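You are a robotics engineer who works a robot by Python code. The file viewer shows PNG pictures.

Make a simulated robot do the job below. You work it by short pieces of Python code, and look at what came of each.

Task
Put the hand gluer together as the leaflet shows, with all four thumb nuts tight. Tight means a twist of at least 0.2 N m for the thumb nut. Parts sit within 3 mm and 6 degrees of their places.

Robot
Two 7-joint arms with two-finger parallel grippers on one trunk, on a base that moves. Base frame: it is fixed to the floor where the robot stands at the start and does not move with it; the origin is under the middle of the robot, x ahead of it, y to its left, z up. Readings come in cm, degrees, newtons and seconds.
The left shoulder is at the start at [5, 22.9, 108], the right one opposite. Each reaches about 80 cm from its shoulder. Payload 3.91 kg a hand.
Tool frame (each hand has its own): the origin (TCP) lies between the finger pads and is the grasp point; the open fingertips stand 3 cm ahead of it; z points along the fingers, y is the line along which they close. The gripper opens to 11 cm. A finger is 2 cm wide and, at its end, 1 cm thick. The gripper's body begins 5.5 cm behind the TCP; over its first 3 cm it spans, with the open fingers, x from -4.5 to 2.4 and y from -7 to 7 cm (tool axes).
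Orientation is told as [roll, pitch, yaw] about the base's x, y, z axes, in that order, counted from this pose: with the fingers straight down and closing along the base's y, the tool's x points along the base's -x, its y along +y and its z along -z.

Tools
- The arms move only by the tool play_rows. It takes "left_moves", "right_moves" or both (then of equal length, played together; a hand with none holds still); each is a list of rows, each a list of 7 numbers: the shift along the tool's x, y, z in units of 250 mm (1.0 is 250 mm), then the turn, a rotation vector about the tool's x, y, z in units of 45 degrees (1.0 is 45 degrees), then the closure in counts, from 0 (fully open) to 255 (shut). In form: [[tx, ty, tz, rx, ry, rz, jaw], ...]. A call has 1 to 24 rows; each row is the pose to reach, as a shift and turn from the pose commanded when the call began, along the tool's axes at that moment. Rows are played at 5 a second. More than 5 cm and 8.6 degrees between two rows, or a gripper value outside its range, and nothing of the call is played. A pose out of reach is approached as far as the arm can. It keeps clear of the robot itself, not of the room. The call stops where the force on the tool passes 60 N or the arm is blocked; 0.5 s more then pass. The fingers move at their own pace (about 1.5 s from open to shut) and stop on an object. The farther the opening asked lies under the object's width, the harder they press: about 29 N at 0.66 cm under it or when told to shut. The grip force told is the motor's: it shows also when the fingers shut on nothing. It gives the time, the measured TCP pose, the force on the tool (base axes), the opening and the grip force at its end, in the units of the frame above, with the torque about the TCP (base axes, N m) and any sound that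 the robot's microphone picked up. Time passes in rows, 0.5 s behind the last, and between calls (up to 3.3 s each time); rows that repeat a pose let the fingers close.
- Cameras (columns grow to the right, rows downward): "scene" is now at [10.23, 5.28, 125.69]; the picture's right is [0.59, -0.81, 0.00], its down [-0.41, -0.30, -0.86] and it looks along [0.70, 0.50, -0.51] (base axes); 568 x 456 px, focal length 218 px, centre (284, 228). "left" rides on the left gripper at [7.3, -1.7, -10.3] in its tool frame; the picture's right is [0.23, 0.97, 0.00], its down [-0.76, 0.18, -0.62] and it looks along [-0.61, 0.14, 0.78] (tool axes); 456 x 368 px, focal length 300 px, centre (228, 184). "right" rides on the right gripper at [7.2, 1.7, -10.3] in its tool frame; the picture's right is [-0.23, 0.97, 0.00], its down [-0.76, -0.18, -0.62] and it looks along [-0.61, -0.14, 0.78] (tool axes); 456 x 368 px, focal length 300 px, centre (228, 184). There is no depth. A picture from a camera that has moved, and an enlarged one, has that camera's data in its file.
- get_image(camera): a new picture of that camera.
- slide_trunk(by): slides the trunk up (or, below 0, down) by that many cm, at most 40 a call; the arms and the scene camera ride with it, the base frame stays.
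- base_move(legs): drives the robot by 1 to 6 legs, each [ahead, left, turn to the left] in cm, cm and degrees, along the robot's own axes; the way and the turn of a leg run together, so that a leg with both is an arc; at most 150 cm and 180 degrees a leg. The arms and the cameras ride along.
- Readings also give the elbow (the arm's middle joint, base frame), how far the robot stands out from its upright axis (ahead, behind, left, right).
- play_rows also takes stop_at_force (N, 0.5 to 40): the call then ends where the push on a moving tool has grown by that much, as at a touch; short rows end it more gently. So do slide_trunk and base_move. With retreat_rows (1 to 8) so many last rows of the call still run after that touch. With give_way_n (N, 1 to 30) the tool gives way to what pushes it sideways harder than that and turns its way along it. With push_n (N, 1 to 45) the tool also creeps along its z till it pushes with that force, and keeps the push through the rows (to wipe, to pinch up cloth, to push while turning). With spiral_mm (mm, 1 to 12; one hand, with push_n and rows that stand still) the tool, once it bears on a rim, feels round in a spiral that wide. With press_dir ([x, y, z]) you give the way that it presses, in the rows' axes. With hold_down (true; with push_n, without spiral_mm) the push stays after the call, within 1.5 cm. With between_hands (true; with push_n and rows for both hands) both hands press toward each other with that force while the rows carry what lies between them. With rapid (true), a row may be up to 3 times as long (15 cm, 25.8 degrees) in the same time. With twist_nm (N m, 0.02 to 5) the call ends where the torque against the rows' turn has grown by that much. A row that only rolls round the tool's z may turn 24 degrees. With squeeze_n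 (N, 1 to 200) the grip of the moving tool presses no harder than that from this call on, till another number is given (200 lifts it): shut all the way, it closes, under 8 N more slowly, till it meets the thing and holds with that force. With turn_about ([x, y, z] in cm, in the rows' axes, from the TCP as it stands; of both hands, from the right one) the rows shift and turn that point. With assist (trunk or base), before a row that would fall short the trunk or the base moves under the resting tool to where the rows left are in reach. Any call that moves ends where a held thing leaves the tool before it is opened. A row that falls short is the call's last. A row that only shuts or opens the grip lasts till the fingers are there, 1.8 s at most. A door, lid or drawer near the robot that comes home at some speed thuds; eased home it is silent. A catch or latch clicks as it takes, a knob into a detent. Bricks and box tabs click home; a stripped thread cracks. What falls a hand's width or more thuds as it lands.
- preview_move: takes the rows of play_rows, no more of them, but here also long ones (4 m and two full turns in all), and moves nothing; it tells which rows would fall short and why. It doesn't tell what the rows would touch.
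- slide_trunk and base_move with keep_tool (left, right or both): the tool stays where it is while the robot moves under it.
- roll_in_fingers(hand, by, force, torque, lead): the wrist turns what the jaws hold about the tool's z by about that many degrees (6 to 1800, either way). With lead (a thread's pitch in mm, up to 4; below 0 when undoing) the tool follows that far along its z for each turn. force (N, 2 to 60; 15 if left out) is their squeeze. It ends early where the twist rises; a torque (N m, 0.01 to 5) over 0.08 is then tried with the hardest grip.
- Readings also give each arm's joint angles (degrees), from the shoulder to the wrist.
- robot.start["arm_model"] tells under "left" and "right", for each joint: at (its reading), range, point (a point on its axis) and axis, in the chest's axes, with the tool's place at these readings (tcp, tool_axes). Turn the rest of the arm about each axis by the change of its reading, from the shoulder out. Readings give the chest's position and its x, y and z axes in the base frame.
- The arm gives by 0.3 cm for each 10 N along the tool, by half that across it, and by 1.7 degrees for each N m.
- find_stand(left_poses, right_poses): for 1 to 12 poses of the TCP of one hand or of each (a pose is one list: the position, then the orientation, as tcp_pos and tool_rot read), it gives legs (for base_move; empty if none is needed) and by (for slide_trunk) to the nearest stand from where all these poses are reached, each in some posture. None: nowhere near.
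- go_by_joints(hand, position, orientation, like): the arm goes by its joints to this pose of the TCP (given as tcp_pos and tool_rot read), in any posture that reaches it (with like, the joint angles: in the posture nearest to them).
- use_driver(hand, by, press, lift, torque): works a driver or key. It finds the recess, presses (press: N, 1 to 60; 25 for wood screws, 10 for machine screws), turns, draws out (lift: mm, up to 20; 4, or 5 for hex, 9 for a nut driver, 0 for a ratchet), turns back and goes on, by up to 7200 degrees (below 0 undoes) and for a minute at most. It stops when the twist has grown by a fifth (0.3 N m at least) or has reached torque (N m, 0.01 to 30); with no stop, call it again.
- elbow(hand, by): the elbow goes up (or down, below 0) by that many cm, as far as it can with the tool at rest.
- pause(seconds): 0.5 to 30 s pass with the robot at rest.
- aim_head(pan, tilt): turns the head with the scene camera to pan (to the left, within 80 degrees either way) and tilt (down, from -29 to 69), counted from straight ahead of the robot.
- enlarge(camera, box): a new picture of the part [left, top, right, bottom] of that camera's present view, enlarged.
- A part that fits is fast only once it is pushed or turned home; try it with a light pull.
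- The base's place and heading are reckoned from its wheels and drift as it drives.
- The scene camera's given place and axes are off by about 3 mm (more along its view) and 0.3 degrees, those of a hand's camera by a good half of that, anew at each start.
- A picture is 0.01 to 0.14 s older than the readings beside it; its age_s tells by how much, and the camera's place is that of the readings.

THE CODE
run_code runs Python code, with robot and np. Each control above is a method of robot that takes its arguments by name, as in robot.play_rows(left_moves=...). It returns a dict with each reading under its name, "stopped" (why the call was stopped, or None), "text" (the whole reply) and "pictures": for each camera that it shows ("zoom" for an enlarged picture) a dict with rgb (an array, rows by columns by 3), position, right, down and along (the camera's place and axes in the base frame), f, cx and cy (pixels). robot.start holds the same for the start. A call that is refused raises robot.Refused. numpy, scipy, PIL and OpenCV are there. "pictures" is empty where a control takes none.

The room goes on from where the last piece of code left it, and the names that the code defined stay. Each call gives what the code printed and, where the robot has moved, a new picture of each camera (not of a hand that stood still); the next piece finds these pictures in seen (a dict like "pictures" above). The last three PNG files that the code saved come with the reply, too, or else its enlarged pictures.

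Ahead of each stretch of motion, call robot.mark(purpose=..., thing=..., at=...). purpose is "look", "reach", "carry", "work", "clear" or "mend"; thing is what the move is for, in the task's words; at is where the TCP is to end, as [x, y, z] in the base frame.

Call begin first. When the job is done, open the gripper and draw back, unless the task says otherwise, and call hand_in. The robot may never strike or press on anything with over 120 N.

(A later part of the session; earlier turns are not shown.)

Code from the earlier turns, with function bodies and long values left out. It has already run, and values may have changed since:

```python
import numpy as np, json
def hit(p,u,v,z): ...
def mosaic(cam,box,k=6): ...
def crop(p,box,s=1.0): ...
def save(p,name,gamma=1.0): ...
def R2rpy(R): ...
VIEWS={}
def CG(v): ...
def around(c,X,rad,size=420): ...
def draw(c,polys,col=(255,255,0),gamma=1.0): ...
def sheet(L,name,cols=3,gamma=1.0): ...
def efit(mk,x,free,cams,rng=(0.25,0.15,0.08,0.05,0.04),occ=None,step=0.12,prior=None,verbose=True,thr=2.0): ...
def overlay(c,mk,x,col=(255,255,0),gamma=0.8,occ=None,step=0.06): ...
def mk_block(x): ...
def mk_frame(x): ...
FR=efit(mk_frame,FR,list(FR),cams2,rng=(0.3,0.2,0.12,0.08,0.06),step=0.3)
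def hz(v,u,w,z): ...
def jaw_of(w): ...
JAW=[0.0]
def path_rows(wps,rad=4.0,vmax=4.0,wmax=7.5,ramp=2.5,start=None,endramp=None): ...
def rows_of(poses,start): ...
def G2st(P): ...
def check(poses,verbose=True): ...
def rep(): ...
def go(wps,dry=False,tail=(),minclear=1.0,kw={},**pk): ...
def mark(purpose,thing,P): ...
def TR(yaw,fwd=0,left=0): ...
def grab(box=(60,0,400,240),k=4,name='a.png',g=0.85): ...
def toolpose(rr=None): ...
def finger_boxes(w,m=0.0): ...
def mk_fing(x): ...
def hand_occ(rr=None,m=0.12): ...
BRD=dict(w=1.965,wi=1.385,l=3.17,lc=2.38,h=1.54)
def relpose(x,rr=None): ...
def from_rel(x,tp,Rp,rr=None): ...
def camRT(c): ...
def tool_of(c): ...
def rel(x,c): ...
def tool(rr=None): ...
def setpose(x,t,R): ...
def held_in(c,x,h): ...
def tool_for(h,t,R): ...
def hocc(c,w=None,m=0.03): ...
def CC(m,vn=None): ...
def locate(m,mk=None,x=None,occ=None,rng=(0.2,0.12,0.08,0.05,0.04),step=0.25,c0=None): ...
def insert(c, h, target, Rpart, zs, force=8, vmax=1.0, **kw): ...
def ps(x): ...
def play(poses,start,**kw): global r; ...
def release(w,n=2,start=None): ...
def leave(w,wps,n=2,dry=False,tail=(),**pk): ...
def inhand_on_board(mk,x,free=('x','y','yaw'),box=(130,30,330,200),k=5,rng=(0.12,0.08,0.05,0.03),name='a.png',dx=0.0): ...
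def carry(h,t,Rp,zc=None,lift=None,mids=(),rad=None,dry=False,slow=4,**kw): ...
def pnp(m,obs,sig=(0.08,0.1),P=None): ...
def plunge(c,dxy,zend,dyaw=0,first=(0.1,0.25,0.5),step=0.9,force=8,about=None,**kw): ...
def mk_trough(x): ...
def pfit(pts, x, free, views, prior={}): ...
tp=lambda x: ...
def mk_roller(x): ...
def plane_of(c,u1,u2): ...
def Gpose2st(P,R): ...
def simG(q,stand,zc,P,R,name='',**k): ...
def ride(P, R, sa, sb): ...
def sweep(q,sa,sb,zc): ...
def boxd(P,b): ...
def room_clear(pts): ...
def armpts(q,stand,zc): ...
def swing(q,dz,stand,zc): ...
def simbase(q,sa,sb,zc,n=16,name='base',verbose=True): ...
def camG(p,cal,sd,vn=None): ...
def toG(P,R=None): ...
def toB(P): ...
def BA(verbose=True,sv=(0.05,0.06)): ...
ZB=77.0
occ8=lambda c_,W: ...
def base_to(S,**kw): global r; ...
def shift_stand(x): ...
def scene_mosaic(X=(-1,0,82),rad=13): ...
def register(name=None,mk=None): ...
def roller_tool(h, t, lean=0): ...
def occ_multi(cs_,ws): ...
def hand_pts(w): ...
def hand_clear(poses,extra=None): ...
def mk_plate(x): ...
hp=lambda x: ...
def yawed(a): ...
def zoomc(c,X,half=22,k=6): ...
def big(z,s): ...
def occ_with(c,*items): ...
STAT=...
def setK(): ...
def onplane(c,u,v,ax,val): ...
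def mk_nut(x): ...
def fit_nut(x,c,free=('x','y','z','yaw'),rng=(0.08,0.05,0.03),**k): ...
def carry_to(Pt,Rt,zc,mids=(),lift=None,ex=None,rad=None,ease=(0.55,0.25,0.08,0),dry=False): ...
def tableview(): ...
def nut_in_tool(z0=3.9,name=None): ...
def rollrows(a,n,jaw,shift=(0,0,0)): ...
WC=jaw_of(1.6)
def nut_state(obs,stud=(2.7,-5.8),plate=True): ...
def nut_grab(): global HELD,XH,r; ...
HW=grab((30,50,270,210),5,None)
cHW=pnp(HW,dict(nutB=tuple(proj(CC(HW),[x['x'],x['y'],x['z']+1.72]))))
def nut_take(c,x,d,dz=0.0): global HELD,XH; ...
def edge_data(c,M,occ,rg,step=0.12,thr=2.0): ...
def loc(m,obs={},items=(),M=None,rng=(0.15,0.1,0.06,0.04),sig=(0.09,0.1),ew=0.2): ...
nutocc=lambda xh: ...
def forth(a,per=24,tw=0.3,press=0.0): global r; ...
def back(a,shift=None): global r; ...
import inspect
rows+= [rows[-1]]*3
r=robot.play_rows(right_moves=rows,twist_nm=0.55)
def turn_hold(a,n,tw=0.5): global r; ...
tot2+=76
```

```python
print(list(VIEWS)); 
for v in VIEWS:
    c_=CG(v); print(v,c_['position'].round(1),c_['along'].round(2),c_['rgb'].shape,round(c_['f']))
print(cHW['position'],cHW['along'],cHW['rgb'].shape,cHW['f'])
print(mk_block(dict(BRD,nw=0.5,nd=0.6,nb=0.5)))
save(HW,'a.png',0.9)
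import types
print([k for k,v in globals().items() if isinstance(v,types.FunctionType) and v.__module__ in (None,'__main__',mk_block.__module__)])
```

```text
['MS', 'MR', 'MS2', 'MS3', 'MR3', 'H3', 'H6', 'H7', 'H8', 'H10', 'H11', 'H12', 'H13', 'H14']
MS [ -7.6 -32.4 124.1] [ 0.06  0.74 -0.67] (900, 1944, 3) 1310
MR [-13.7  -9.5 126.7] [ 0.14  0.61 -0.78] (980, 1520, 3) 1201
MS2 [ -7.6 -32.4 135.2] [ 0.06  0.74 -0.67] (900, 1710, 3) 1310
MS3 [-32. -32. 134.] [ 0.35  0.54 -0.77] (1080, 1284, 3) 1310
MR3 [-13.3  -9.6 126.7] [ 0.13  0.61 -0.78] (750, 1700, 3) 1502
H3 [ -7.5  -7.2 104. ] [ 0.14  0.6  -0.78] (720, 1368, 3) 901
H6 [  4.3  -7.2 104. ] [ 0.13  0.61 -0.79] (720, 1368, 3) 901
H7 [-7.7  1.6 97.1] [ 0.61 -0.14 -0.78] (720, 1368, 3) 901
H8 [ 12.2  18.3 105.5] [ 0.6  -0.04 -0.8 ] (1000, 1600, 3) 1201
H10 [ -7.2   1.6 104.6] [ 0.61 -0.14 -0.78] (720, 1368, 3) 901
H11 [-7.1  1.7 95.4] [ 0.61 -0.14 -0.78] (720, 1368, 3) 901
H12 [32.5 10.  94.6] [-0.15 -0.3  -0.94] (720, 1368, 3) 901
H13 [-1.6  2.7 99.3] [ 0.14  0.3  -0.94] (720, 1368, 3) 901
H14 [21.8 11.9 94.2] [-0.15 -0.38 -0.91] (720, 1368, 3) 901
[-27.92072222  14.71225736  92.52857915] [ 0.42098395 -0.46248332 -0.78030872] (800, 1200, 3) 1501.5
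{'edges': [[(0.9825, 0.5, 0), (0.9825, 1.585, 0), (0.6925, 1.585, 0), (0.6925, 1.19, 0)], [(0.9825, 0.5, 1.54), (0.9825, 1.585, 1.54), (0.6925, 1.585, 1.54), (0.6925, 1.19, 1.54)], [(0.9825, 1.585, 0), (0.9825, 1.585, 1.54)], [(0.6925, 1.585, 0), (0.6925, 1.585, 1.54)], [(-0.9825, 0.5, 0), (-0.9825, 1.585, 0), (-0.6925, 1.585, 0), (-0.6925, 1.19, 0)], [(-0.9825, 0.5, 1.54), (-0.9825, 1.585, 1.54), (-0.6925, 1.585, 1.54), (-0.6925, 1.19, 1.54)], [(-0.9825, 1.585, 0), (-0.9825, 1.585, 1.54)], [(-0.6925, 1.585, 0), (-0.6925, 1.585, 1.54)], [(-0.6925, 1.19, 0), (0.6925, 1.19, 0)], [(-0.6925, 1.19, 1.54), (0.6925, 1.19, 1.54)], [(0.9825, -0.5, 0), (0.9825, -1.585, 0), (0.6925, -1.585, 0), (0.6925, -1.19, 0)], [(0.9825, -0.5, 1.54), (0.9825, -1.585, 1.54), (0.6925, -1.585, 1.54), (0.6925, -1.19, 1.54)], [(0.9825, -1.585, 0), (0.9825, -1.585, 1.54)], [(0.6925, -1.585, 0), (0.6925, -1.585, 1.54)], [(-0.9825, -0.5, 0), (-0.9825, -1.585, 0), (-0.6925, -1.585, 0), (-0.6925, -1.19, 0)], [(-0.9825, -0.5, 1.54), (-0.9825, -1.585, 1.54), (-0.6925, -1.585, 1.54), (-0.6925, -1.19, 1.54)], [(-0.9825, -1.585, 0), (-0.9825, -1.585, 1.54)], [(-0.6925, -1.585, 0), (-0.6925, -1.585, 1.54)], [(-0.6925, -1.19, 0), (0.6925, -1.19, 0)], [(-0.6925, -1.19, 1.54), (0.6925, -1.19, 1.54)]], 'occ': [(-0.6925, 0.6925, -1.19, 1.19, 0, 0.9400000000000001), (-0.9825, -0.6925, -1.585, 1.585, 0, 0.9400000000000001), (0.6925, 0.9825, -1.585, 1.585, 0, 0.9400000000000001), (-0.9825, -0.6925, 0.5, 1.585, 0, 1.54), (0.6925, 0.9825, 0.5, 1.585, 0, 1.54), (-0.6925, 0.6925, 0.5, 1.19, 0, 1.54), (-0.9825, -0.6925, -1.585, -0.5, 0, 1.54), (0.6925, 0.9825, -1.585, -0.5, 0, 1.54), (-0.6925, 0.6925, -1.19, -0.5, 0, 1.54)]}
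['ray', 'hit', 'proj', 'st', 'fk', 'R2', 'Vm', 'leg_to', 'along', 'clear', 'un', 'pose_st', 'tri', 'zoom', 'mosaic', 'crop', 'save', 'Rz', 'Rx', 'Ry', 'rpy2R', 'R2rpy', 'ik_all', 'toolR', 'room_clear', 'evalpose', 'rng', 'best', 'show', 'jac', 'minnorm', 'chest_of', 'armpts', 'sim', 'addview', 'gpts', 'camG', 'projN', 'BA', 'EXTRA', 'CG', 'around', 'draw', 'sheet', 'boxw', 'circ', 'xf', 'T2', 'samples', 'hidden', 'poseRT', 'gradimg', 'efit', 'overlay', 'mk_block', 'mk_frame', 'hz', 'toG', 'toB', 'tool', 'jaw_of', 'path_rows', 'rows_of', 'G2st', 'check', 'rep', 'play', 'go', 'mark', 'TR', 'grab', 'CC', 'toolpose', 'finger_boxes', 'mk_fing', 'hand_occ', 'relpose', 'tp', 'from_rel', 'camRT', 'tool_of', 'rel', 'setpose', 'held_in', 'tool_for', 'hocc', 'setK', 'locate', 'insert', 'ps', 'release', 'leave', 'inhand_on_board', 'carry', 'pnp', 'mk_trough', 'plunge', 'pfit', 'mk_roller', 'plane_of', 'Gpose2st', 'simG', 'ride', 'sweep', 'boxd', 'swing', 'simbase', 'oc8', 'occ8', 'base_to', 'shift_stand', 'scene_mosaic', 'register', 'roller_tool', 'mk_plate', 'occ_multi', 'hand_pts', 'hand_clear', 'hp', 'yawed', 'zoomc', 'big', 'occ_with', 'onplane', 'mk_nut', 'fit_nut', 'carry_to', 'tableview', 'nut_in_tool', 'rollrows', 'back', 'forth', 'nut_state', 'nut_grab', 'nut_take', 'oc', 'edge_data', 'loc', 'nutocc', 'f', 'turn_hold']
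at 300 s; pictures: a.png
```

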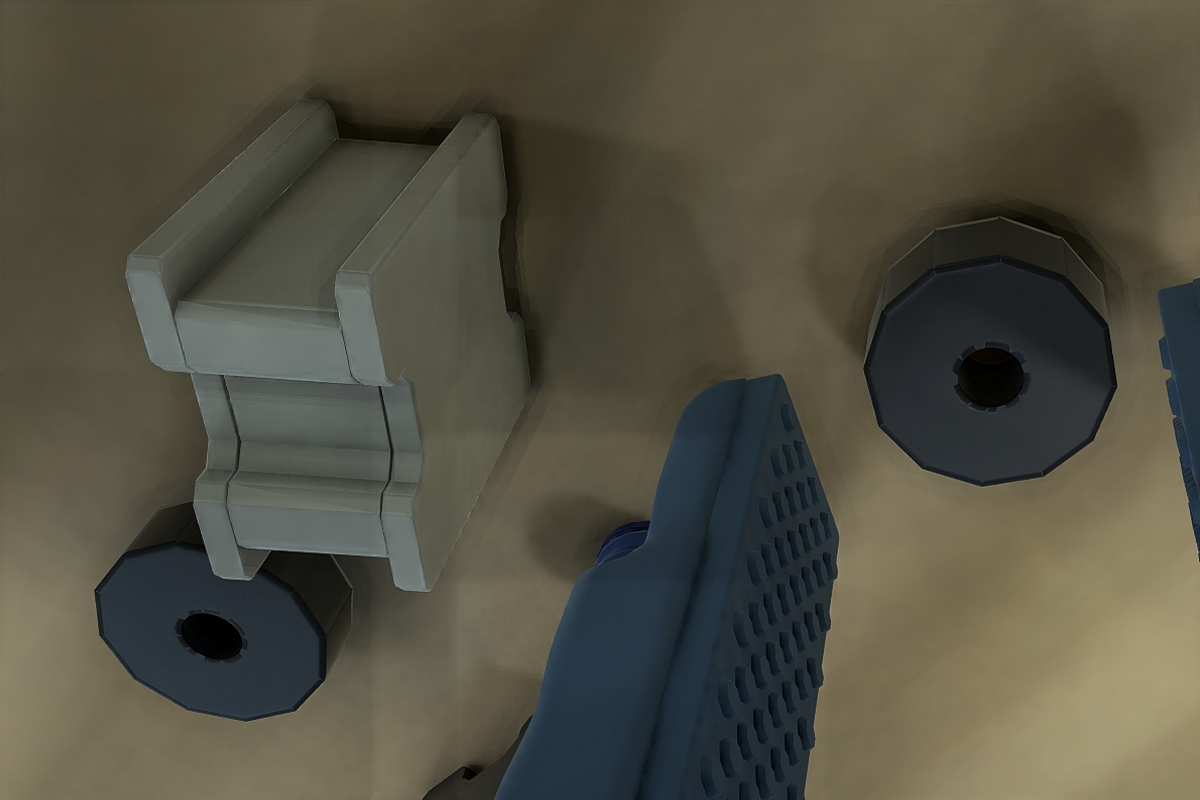

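```python
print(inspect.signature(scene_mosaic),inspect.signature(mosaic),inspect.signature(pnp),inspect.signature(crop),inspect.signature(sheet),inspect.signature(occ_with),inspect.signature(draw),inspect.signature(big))
SL=mosaic('scene',[180,108,320,232],6); save(SL,'a.png',0.9)
SB=mosaic('scene',[215,220,365,305],8); save(SB,'b.png',0.8)
```

```text
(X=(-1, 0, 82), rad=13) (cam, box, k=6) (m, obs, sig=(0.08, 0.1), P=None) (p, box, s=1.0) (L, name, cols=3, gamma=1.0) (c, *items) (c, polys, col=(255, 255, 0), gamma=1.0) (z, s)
at 300 s; pictures: a.png, b.png
```

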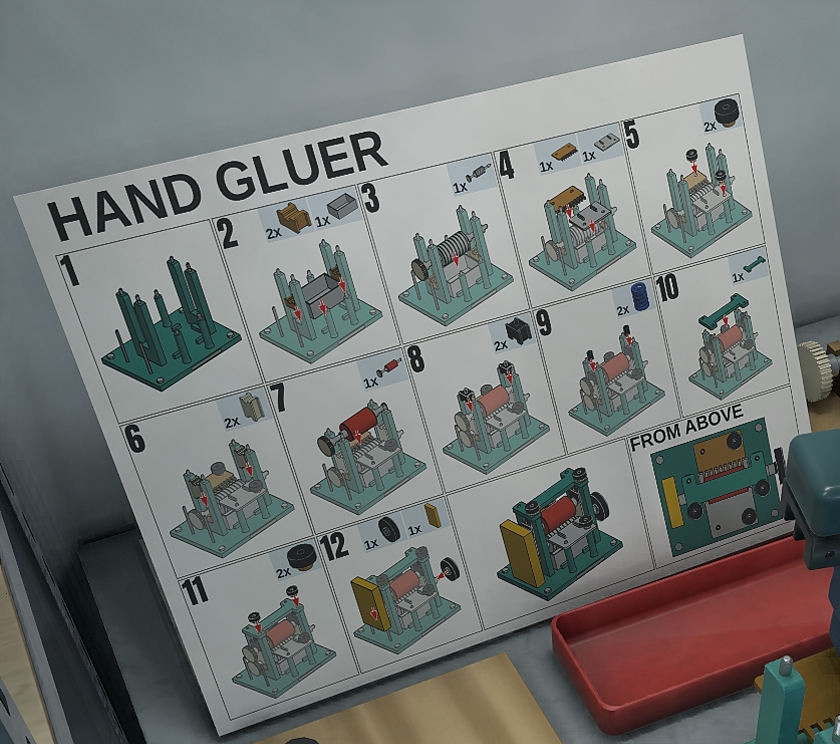

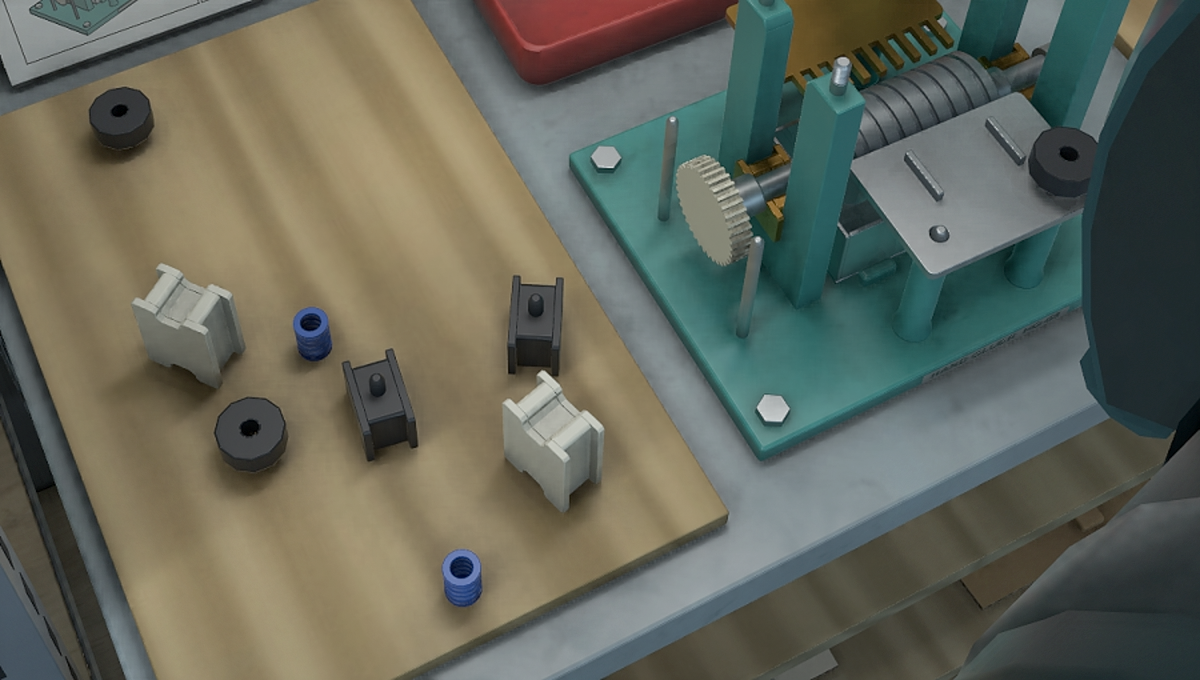

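```python
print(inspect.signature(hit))
cS=pnp(SB,{'gB':(673,119),'gF':(757,241),'fFL':(843,61),'boltBL':(606,157),'boltFL':(773,408),'nutC':(119,110),'nutD':(249,428),'spr1':(311,321),'spr2':(461,566)})
def corners(c,uv,z):
    Q=np.array([hit(c,u,v,z) for u,v in uv]); return Q
for n,uv,z in (('w1',[(503,403),(570,453),(604,424),(541,372)],81.1),('w2',[(133,301),(205,334),(231,292),(162,264)],81.1),('b1',[(343,363),(365,427),(412,415),(393,349)],79.1),('b2',[(513,276),(508,339),(561,341),(564,278)],79.1)):
    Q=corners(cS,uv,z); d=(Q[0]-Q[1])+(Q[3]-Q[2]); print(n,Q.mean(0).round(2),'yaw %.1f'%(np.degrees(np.arctan2(d[1],d[0]))-90),'l %.2f w %.2f'%(np.linalg.norm(d)/2,np.linalg.norm(Q[1]-Q[2]+Q[0]-Q[3])/2))
```

```text
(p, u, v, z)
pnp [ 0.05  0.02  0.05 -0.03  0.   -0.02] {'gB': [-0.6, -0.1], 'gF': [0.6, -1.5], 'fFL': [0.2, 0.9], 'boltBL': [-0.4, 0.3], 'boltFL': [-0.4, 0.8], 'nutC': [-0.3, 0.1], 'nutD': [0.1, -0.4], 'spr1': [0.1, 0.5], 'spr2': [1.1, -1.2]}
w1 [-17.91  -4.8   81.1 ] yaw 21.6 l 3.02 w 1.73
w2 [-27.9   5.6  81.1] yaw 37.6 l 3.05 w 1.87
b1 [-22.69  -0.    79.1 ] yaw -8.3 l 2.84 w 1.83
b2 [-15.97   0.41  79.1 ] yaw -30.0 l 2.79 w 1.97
at 300 s; pictures: none, as the robot has not moved
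```

```python
W2=dict(BRD,h=4.1,nw=0.62,nd=0.5,nb=0.62,x=-27.9,y=5.6,z=ZB,yaw=37.6,rx=0,ry=0)
W1=dict(W2,x=-17.91,y=-4.8,yaw=21.6)
cams=[cS,CG('MS3'),CG('MS')]
W2=efit(mk_block,W2,['x','y','yaw','h'],cams,rng=(0.25,0.15,0.1,0.06))
W2=efit(mk_block,W2,['x','y','yaw','h'],cams+[cHW],rng=(0.15,0.1,0.06,0.04))
W1['h']=W2['h']
W1=efit(mk_block,W1,['x','y','yaw','h'],cams,rng=(0.25,0.15,0.1,0.06))
B1=dict(BRD,h=2.1,nw=0.0,nd=0.0,nb=0.62,x=-22.69,y=0,z=ZB,yaw=-8.3,rx=0,ry=0); B2=dict(B1,x=-15.97,y=0.41,yaw=-30)
B1=efit(mk_block,B1,['x','y','yaw','h'],cams,rng=(0.25,0.15,0.1,0.06))
B2=efit(mk_block,B2,['x','y','yaw','h'],cams,rng=(0.25,0.15,0.1,0.06))
L=[]
for x in (W1,W2,B1,B2):
    for c_ in cams:
        L.append(overlay(around(c_,[x['x'],x['y'],ZB+x['h']/2],3.2,380),mk_block,x,step=0.15))
sheet(L,'a.png',3); save(overlay(cHW,mk_block,W2),'b.png')
```

```text
{'x': -27.944, 'y': 5.648, 'yaw': 37.66, 'h': 4.023} n 672 med 0.44
{'x': -27.973, 'y': 5.659, 'yaw': 38.125, 'h': 4.063} n 906 med 0.66
{'x': -17.97, 'y': -4.847, 'yaw': 16.129, 'h': 4.078} n 704 med 0.51
{'x': -22.745, 'y': -0.139, 'yaw': -8.567, 'h': 2.171} n 541 med 0.54
{'x': -16.07, 'y': 0.265, 'yaw': -30.317, 'h': 2.163} n 561 med 0.52
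at 300 s; pictures: a.png, b.png
```

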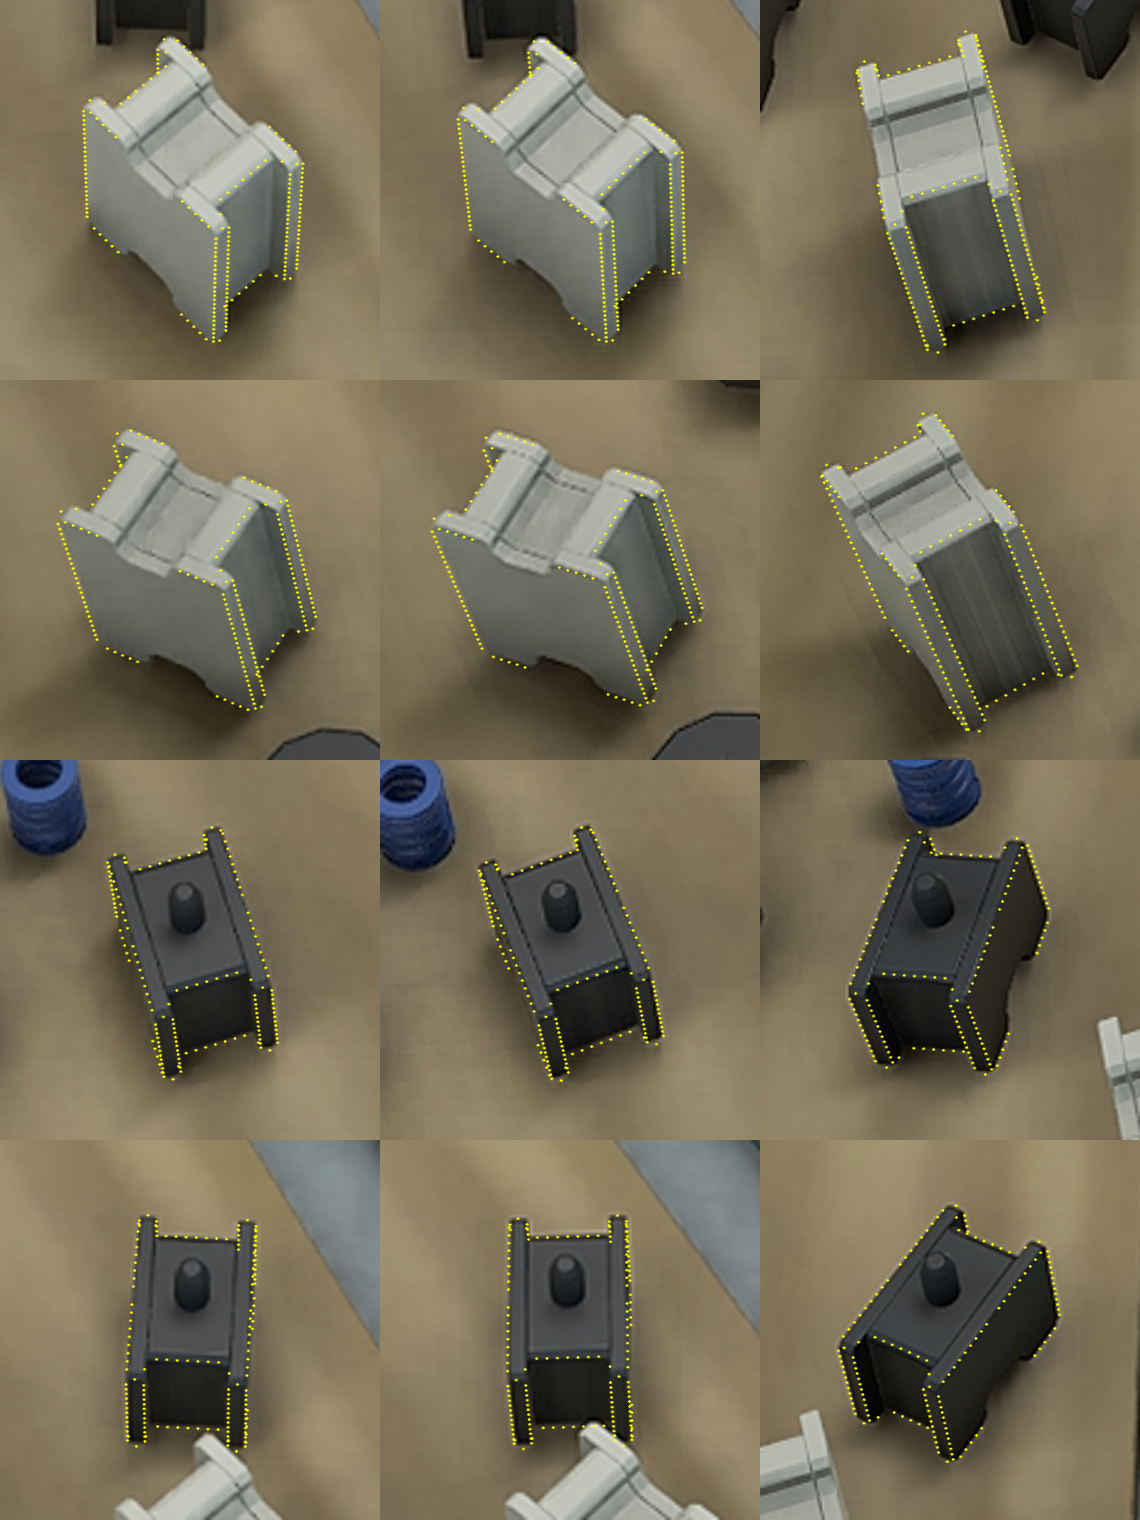

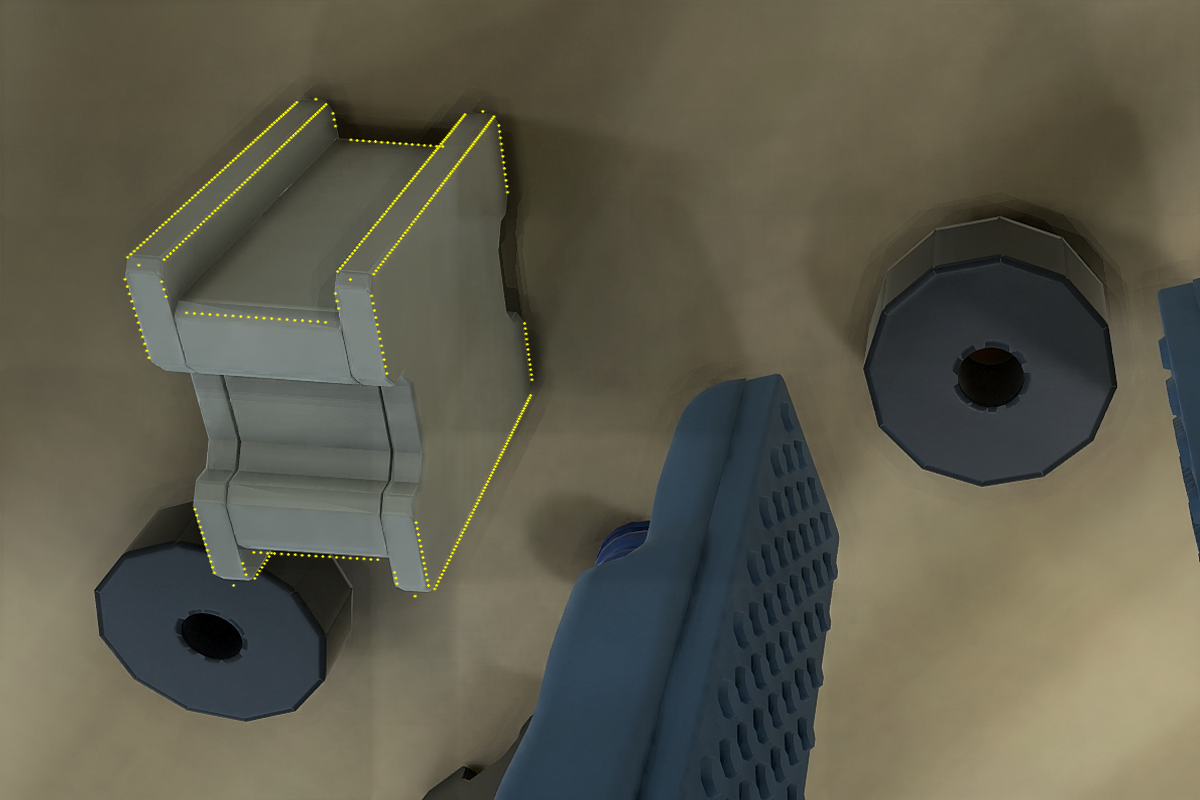

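```python
W1['h']=W2['h']=4.07
def blockgrasp(x,zb,sgn=-1): return np.array([x['x'],x['y'],ZB+zb]),TR(x['yaw']+90*sgn)
Pg,Rg=blockgrasp(W1,5.3)
pre,start=release(3.4,1); P0,R0_=start
JAW[0]=jaw_of(3.4)
poses,_=path_rows([(np.r_[P0[:2],97.5],R0_),(np.r_[-9,-1.0,97.5],TR(-84),jaw_of(3.8)),(np.r_[Pg[:2],95],Rg,jaw_of(3.8)),(Pg+[0,0,1.2],Rg)],rad=[4,5,6,1],start=start,endramp=2)
poses+=[(Pg+[0,0,d],Rg,jaw_of(w)) for d,w in ((0.55,3.7),(0.15,3.4),(0,3.1))]+[(Pg,Rg,jaw_of(1.2))]
print(check(pre+poses)); hand_clear(poses[3:])
print(np.array([p[0] for p in poses]).round(1))
```

```text
plan: rows 18 clear 3.8 margin 10 reach 42.6 q [  22.   60.  -54.  123. -129.   84.   53.] elbow [ 88.  39. 106.]
(np.float64(3.825071248205745), np.float64(9.949490137638094))
hand clear {'wall': 30.9, 'leaflet': 22.0, 'guard': 31.0, 'frameL': 3.0, 'frameR': 3.6, 'studT': 12.7}
[[  2.7   5.9  87.9]
 [  2.7   5.9  90.2]
 [  2.7   5.9  94.2]
 [  0.9   4.8  97.2]
 [ -2.5   2.8  97.5]
 [ -5.9   0.8  97.5]
 [ -9.4  -1.   97.1]
 [-12.9  -2.7  96.4]
 [-16.1  -4.   94.8]
 [-17.8  -4.8  91.4]
 [-18.   -4.8  87.4]
 [-18.   -4.8  84.5]
 [-18.   -4.8  83.5]
 [-18.   -4.8  82.8]
 [-18.   -4.8  82.4]
 [-18.   -4.8  82.3]
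 [-18.   -4.8  82.3]]
at 300 s; pictures: none, as the robot has not moved
```

```python
mark('clear','thumb nut on the comb stud',np.r_[P0[:2],87.2]); play(pre,start)
mark('reach','white spacer block',Pg); play(poses,start)
XH,HELD,m=inhand_on_board(mk_block,W1)
```

```text
t 300.9 G [ 2.71  5.86 87.1 ] rpy [ 1.000e-01  2.000e-01 -1.043e+02] F [0.0, 0.4, 0.3] M [-0.01, 0.01, 0.01] w 3.37 gf 0.1 | stop: None
   q [23.4, 82.5, -44.6, 98.9, -100.8, 70.5, 43.9] elbow [ 93.3  35.8 116.5] chest z 120.96
 ! right joints allow a turn about the tool's z of: [130.0, -210.0]
t 304.8 G [-18.33  -4.73  82.4 ] rpy [ -0.3  -0.1 -74.2] F [1.1, 0.5, 0.0] M [0.05, -0.04, 0.0] w 1.92 gf 22.2 | stop: None
   q [22.2, 58.9, -53.3, 122.7, -128.6, 85.0, 53.2] elbow [ 87.7  38.8 105.5] chest z 120.96
 ! right joints allow a turn about the tool's z of: [160.0, -230.0]
{'x': -18.262, 'y': -4.983, 'yaw': 16.487} n 174 med 0.77
in hand [-0.254  0.033  5.395] [-179.94    0.34   89.29]
at 305 s; pictures: scene, right, a.png
```

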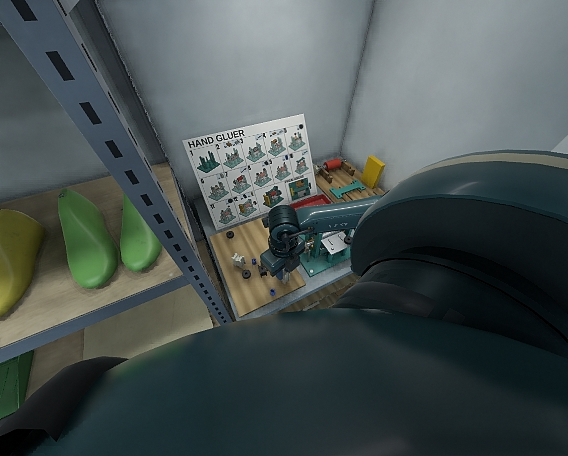

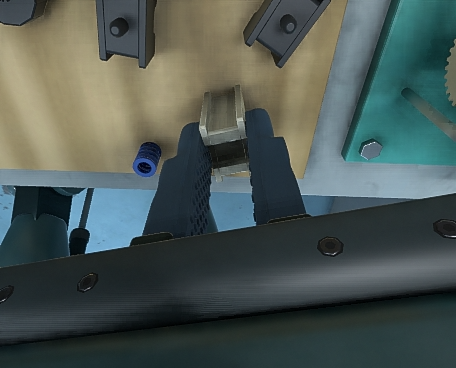

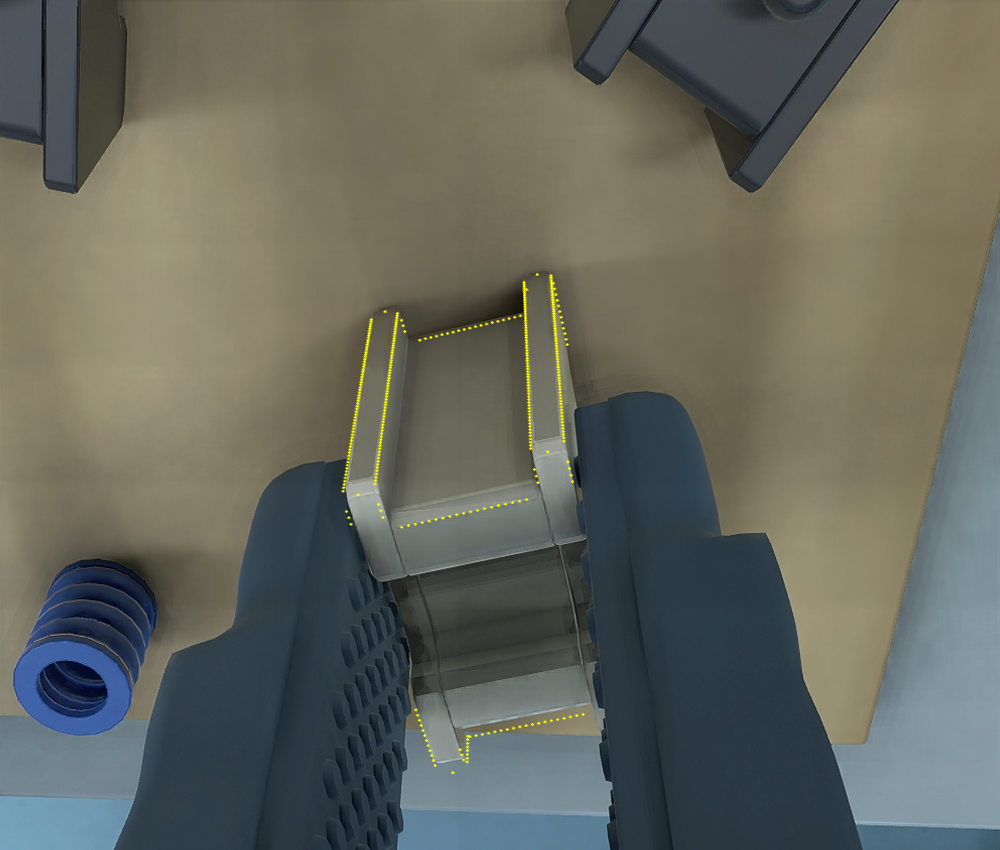

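```python
Pt,Rt=tool_for(HELD,[5.8,0,90.25],np.eye(3)); Rt=TR(R2rpy(Rt)[2]); Pt=np.array([5.8,0,90.25])-Rt@HELD[0]
mark('carry','white spacer block',Pt-[0,0,8.8])
carry_to(Pt,Rt,99.5,ex=[[0,0,5.4]])
m=grab((60,0,400,240),4,'a.png')
```

```text
plan: rows 17 clear 3.6 margin 8 reach 37.1 q [ 25. 106. -49. 113. -85.  63.  27.] elbow [ 94.  31. 128.]
hand clear {'wall': 26.3, 'leaflet': 22.7, 'guard': 28.6, 'frameL': 3.1, 'frameR': 1.1, 'studT': 10.2}
target [ 5.77  0.25 95.65] [  0.    0.  -90.7]
t 308.3 G [ 5.87  0.18 95.82] rpy [  0.1   0.1 -90.6] F [0.2, 0.8, 0.2] M [0.02, -0.04, 0.0] w 1.92 gf 22.5 | stop: None
   q [26.5, 106.2, -50.0, 112.8, -84.7, 63.9, 26.4] elbow [ 94.2  30.2 128. ] chest z 120.88
 ! right joints allow a turn about the tool's z of: [140.0, -200.0]
at 308 s; pictures: scene, right, a.png
```

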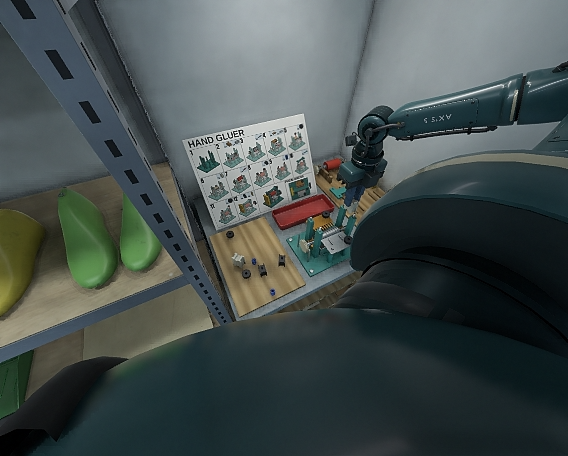

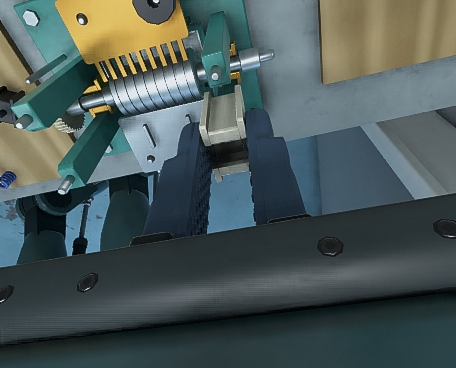

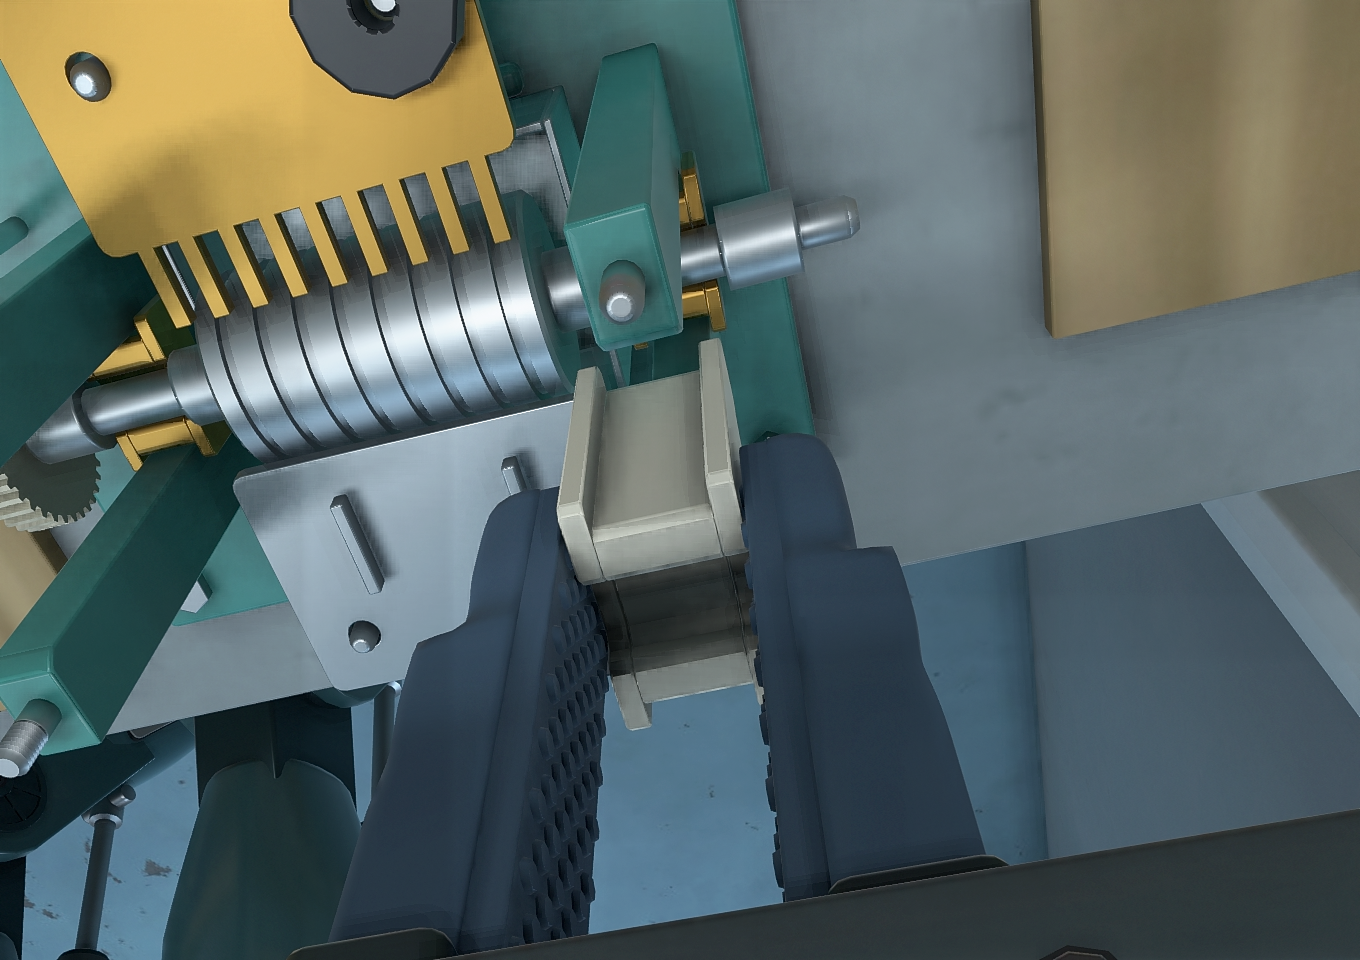

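```python
c0=CC(m); xh=held_in(c0,XH,HELD)
c=loc(m,{'fBR':(621,306),'fFL':(8,768),'cL':(84,85),'tL':(361,645)},items=[(mk_block,xh)])
xh=held_in(c,XH,HELD); print({k:round(xh[k],2) for k in('x','y','z','yaw','rx','ry')})
cz=zoomc(c,[5.8,0.8,91],40,7)
xh2=efit(mk_block,xh,['x','y','z','yaw'],[cz],rng=(0.1,0.06,0.04),occ=hocc(c),prior={'z':0.05})
o=overlay(overlay(cz,mk_block,xh2,occ=hocc(c)),mk_frame,dict(FR,x=0,y=0,z=0,yaw=0,rx=0,ry=0),col=(255,0,0),gamma=1,occ=occ_with(c,(mk_block,xh2),*STAT)); save(big(o,1.6),'a.png',1)
print(tool_of(c)[0],R2rpy(tool_of(c)[1]))
```

```text
Traceback (most recent call last):
  File "code106", line 17, in loc
    c=CC(m,v); P,ut,nr,wg,ppc=edge_data(c,M,occ_with(c,*items,*STAT),rg)
                              ~~~~~~~~~^^^^^^^^^^^^^^^^^^^^^^^^^^^^^^^^^
  File "code106", line 4, in edge_data
    if occ is not None: vis&=~occ(c,P)
                              ~~~^^^^^
  File "code84", line 7, in f
    R,t=poseRT(x); H|=hidden(M,(W-t)@R,R.T@(c_['position']-t),0)
                      ~~~~~~^^^^^^^^^^^^^^^^^^^^^^^^^^^^^^^^^^^^
  File "code29", line 33, in hidden
    for b in M.get('box',[])+M.get('occ',[]):
             ^^^^^
AttributeError: 'function' object has no attribute 'get'
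at 308 s; pictures: none, as the robot has not moved
```

```python
FR0=dict(FR,x=0,y=0,z=0,yaw=0,rx=0,ry=0)
def block_over(m,obs,X):
    c0=CC(m); xh=held_in(c0,XH,HELD)
    c=loc(m,obs,items=[(mk_block(xh),xh)])
    xh=held_in(c,XH,HELD); print('held',{k:round(float(xh[k]),2) for k in('x','y','z','yaw','rx','ry')})
    cz=zoomc(c,[X,0.8,91],42,7)
    xh2=efit(mk_block,xh,['x','y','z','yaw'],[cz],rng=(0.1,0.06,0.04),occ=hocc(c),prior={'z':0.05})
    o=overlay(overlay(cz,mk_block,xh2,occ=hocc(c)),mk_frame,FR0,col=(255,0,0),gamma=1,occ=occ_with(c,(mk_block(xh2),xh2),*STAT)); save(big(o,1.6),'a.png',1)
    print(tool_of(c)[0].round(2),R2rpy(tool_of(c)[1]).round(1)); return c,xh2
c,xh2=block_over(m,{'fBR':(621,306),'fFL':(8,768),'cL':(84,85),'tL':(361,645)},5.8)
```

```text
loc [ 0.03 -0.05  0.02  0.07  0.02  0.04] edges 821 med 0.96 {'fBR': [0.2, 0.3], 'fFL': [-0.5, 0.1], 'cL': [0.6, -1.2], 'tL': [0.7, 0.2]}
held {'x': 5.96, 'y': -0.04, 'z': 90.37, 'yaw': 0.08, 'rx': 0.19, 'ry': -0.49}
{'x': 5.956, 'y': -0.066, 'z': 90.305, 'yaw': 0.031} n 166 med 0.63
[ 5.92  0.2  95.76] [  0.1   0.1 -90.6]
at 308 s; pictures: a.png
```

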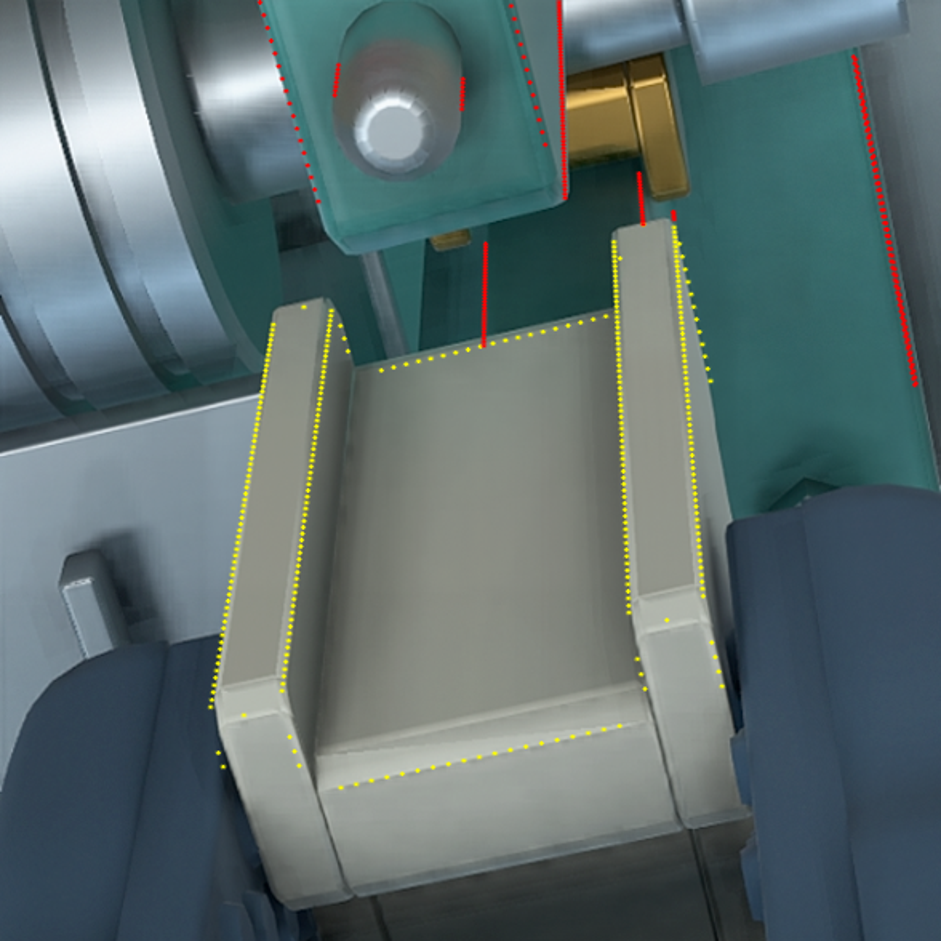

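```python
plunge(c,(5.8-xh2['x'],-xh2['y']*0.8),86.85,first=(0.1,0.25,0.5),force=7)
m=grab((60,0,400,240),4,'a.png')
```

```text
plan: rows 13 clear 3.5 margin 31 reach 39.5 q [ 21.  96. -55. 107. -95.  56.  30.] elbow [ 94.  33. 123.]
t 312.6 G [ 5.82  0.32 87.06] rpy [  0.    0.  -90.5] F [-1.3, -2.2, 2.4] M [-0.11, 0.0, 0.0] w 1.92 gf 22.5 | stop: None
   q [20.7, 96.0, -54.5, 106.8, -94.5, 56.3, 29.4] elbow [ 94.3  32.9 123.2] chest z 120.88
 ! right joints allow a turn about the tool's z of: [140.0, -200.0]
at 313 s; pictures: scene, right, a.png
```

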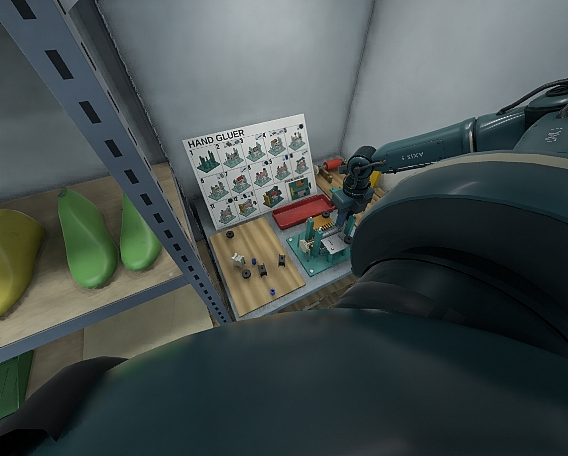

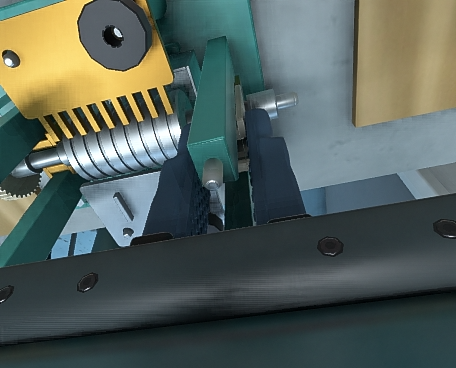

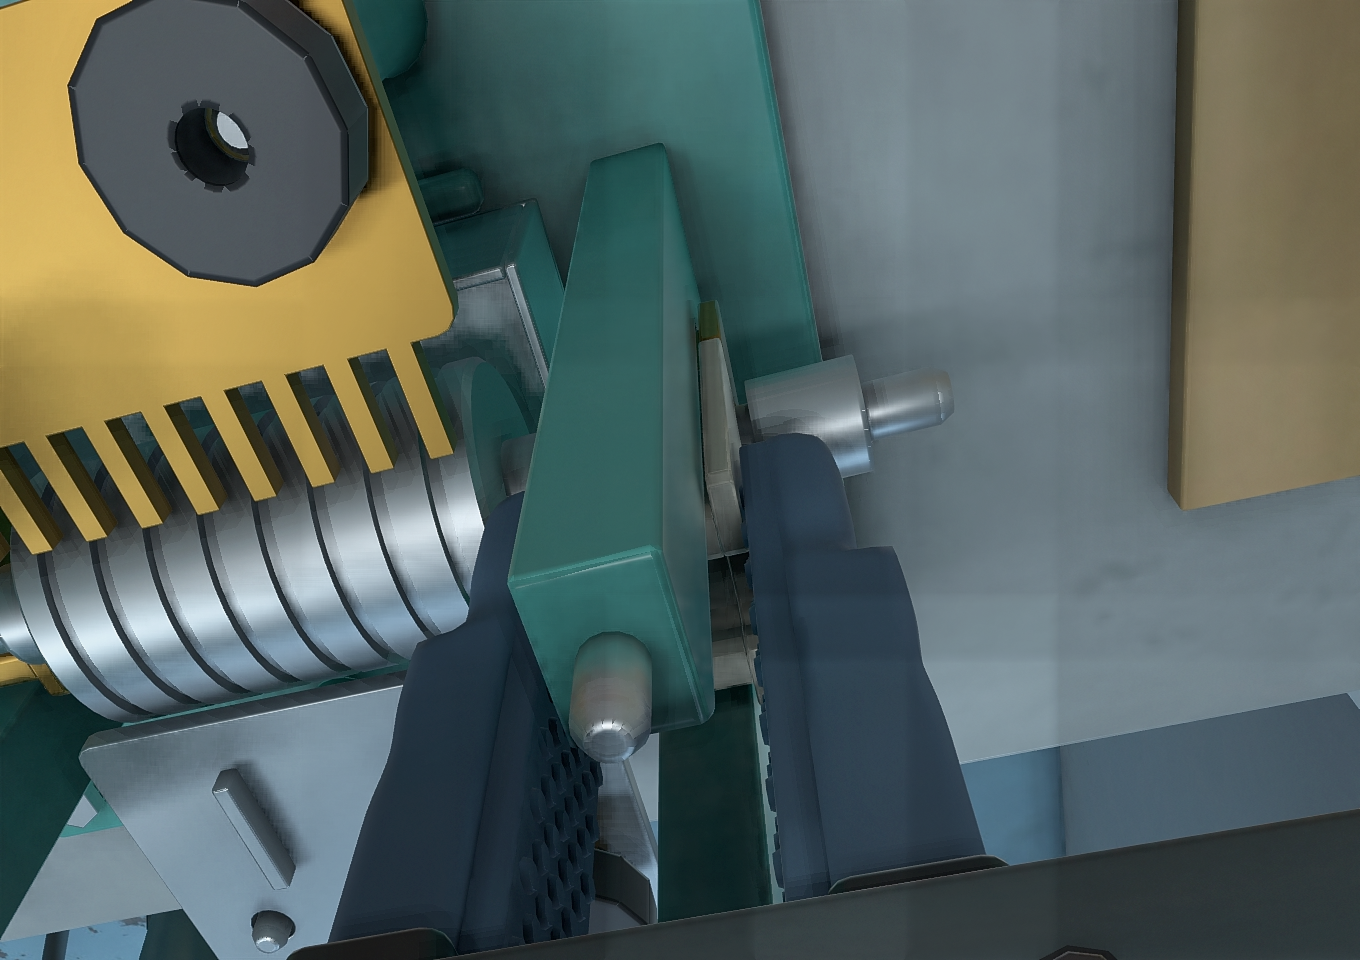

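```python
def leave_and_grasp(thing0,thing,Pg,Rg,wrel,wopen,wclose,zc=97.0,mids=None,zin=None,dry=False,ease=((0.55,0),(0.15,-0.2),(0,-0.5)),close=True):
    global r
    pre,start=release(wrel,1); P0,R0_=start; J0=JAW[0]; JAW[0]=jaw_of(wrel)
    zin=zc-2 if zin is None else zin
    w=[(np.r_[P0[:2],zc+0.8],R0_)]+list(mids or [])+[(np.r_[Pg[:2],zin],Rg,jaw_of(wopen)),(Pg+[0,0,1.2],Rg)]
    poses,_=path_rows(w,rad=[3]+[5]*len(mids or [])+[6,1],start=start,endramp=2)
    poses+=[(Pg+[0,0,d],Rg,jaw_of(wopen+dw)) for d,dw in ease]+([(Pg,Rg,jaw_of(wclose))] if close else [])
    c_=check(pre+poses); k=next(i for i,p in enumerate(poses) if np.linalg.norm(p[0][:2]-P0[:2])>0.25); print('first sideways at',poses[k-1][0].round(1),poses[k][0].round(1)); hand_clear(poses[k:])
    JAW[0]=J0
    if dry: return poses
    assert c_ is not None and c_[0]>1 and c_[1]>0
    mark('clear',thing0,P0); play(pre,start); mark('reach',thing,Pg); play(poses,start)
Pg,Rg=blockgrasp(W2,5.3)
_=leave_and_grasp('white spacer block','white spacer block',Pg,Rg,2.9,3.8,1.2,zc=97.5,mids=[([-10,2.5,97.5],TR(-75),jaw_of(3.8))],dry=True)
```

```text
plan: rows 21 clear 3.3 margin 7 reach 43.5 q [  40.   36.  -58.   97. -128.   92.   25.] elbow [ 77.  46. 102.]
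first sideways at [ 5.8  0.3 94.2] [ 4.8  0.5 97.8]
hand clear {'wall': 27.3, 'leaflet': 13.4, 'guard': 29.4, 'frameL': 3.5, 'frameR': 3.7, 'studT': 11.7}
at 313 s; pictures: none, as the robot has not moved
```

```python
leave_and_grasp('white spacer block','white spacer block',Pg,Rg,2.9,3.8,1.2,zc=97.5,mids=[([-10,2.5,97.5],TR(-75),jaw_of(3.8))])
XH,HELD,m=inhand_on_board(mk_block,W2)
```

```text
plan: rows 21 clear 3.3 margin 7 reach 43.5 q [  40.   36.  -58.   97. -128.   92.   25.] elbow [ 77.  46. 102.]
first sideways at [ 5.8  0.3 94.2] [ 4.8  0.5 97.8]
hand clear {'wall': 27.3, 'leaflet': 13.4, 'guard': 29.4, 'frameL': 3.5, 'frameR': 3.7, 'studT': 11.7}
t 313.2 G [ 5.67  0.24 86.77] rpy [  0.1   0.3 -90.6] F [0.0, -0.1, -0.1] M [-0.02, 0.04, 0.0] w 2.92 gf 0.1 | stop: None
   q [20.6, 96.0, -54.6, 106.9, -95.0, 55.8, 29.9] elbow [ 94.3  32.9 123.2] chest z 120.88
 ! right joints allow a turn about the tool's z of: [140.0, -200.0]
t 317.8 G [-27.93   5.78  82.09] rpy [  0.3  -0.1 -51.9] F [-0.2, -0.5, 0.6] M [-0.03, 0.0, -0.02] w 1.92 gf 21.0 | stop: None
   q [45.5, 38.2, -66.2, 95.9, -124.3, 87.3, 27.7] elbow [ 77.5  47.6 103.9] chest z 120.92
 ! right joints allow a turn about the tool's z of: [170.0, -210.0]
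{'x': -27.862, 'y': 5.708, 'yaw': 38.081} n 184 med 0.67
in hand [-0.097 -0.017  5.088] [-179.93   -0.29   90.04]
at 318 s; pictures: scene, right, a.png
```

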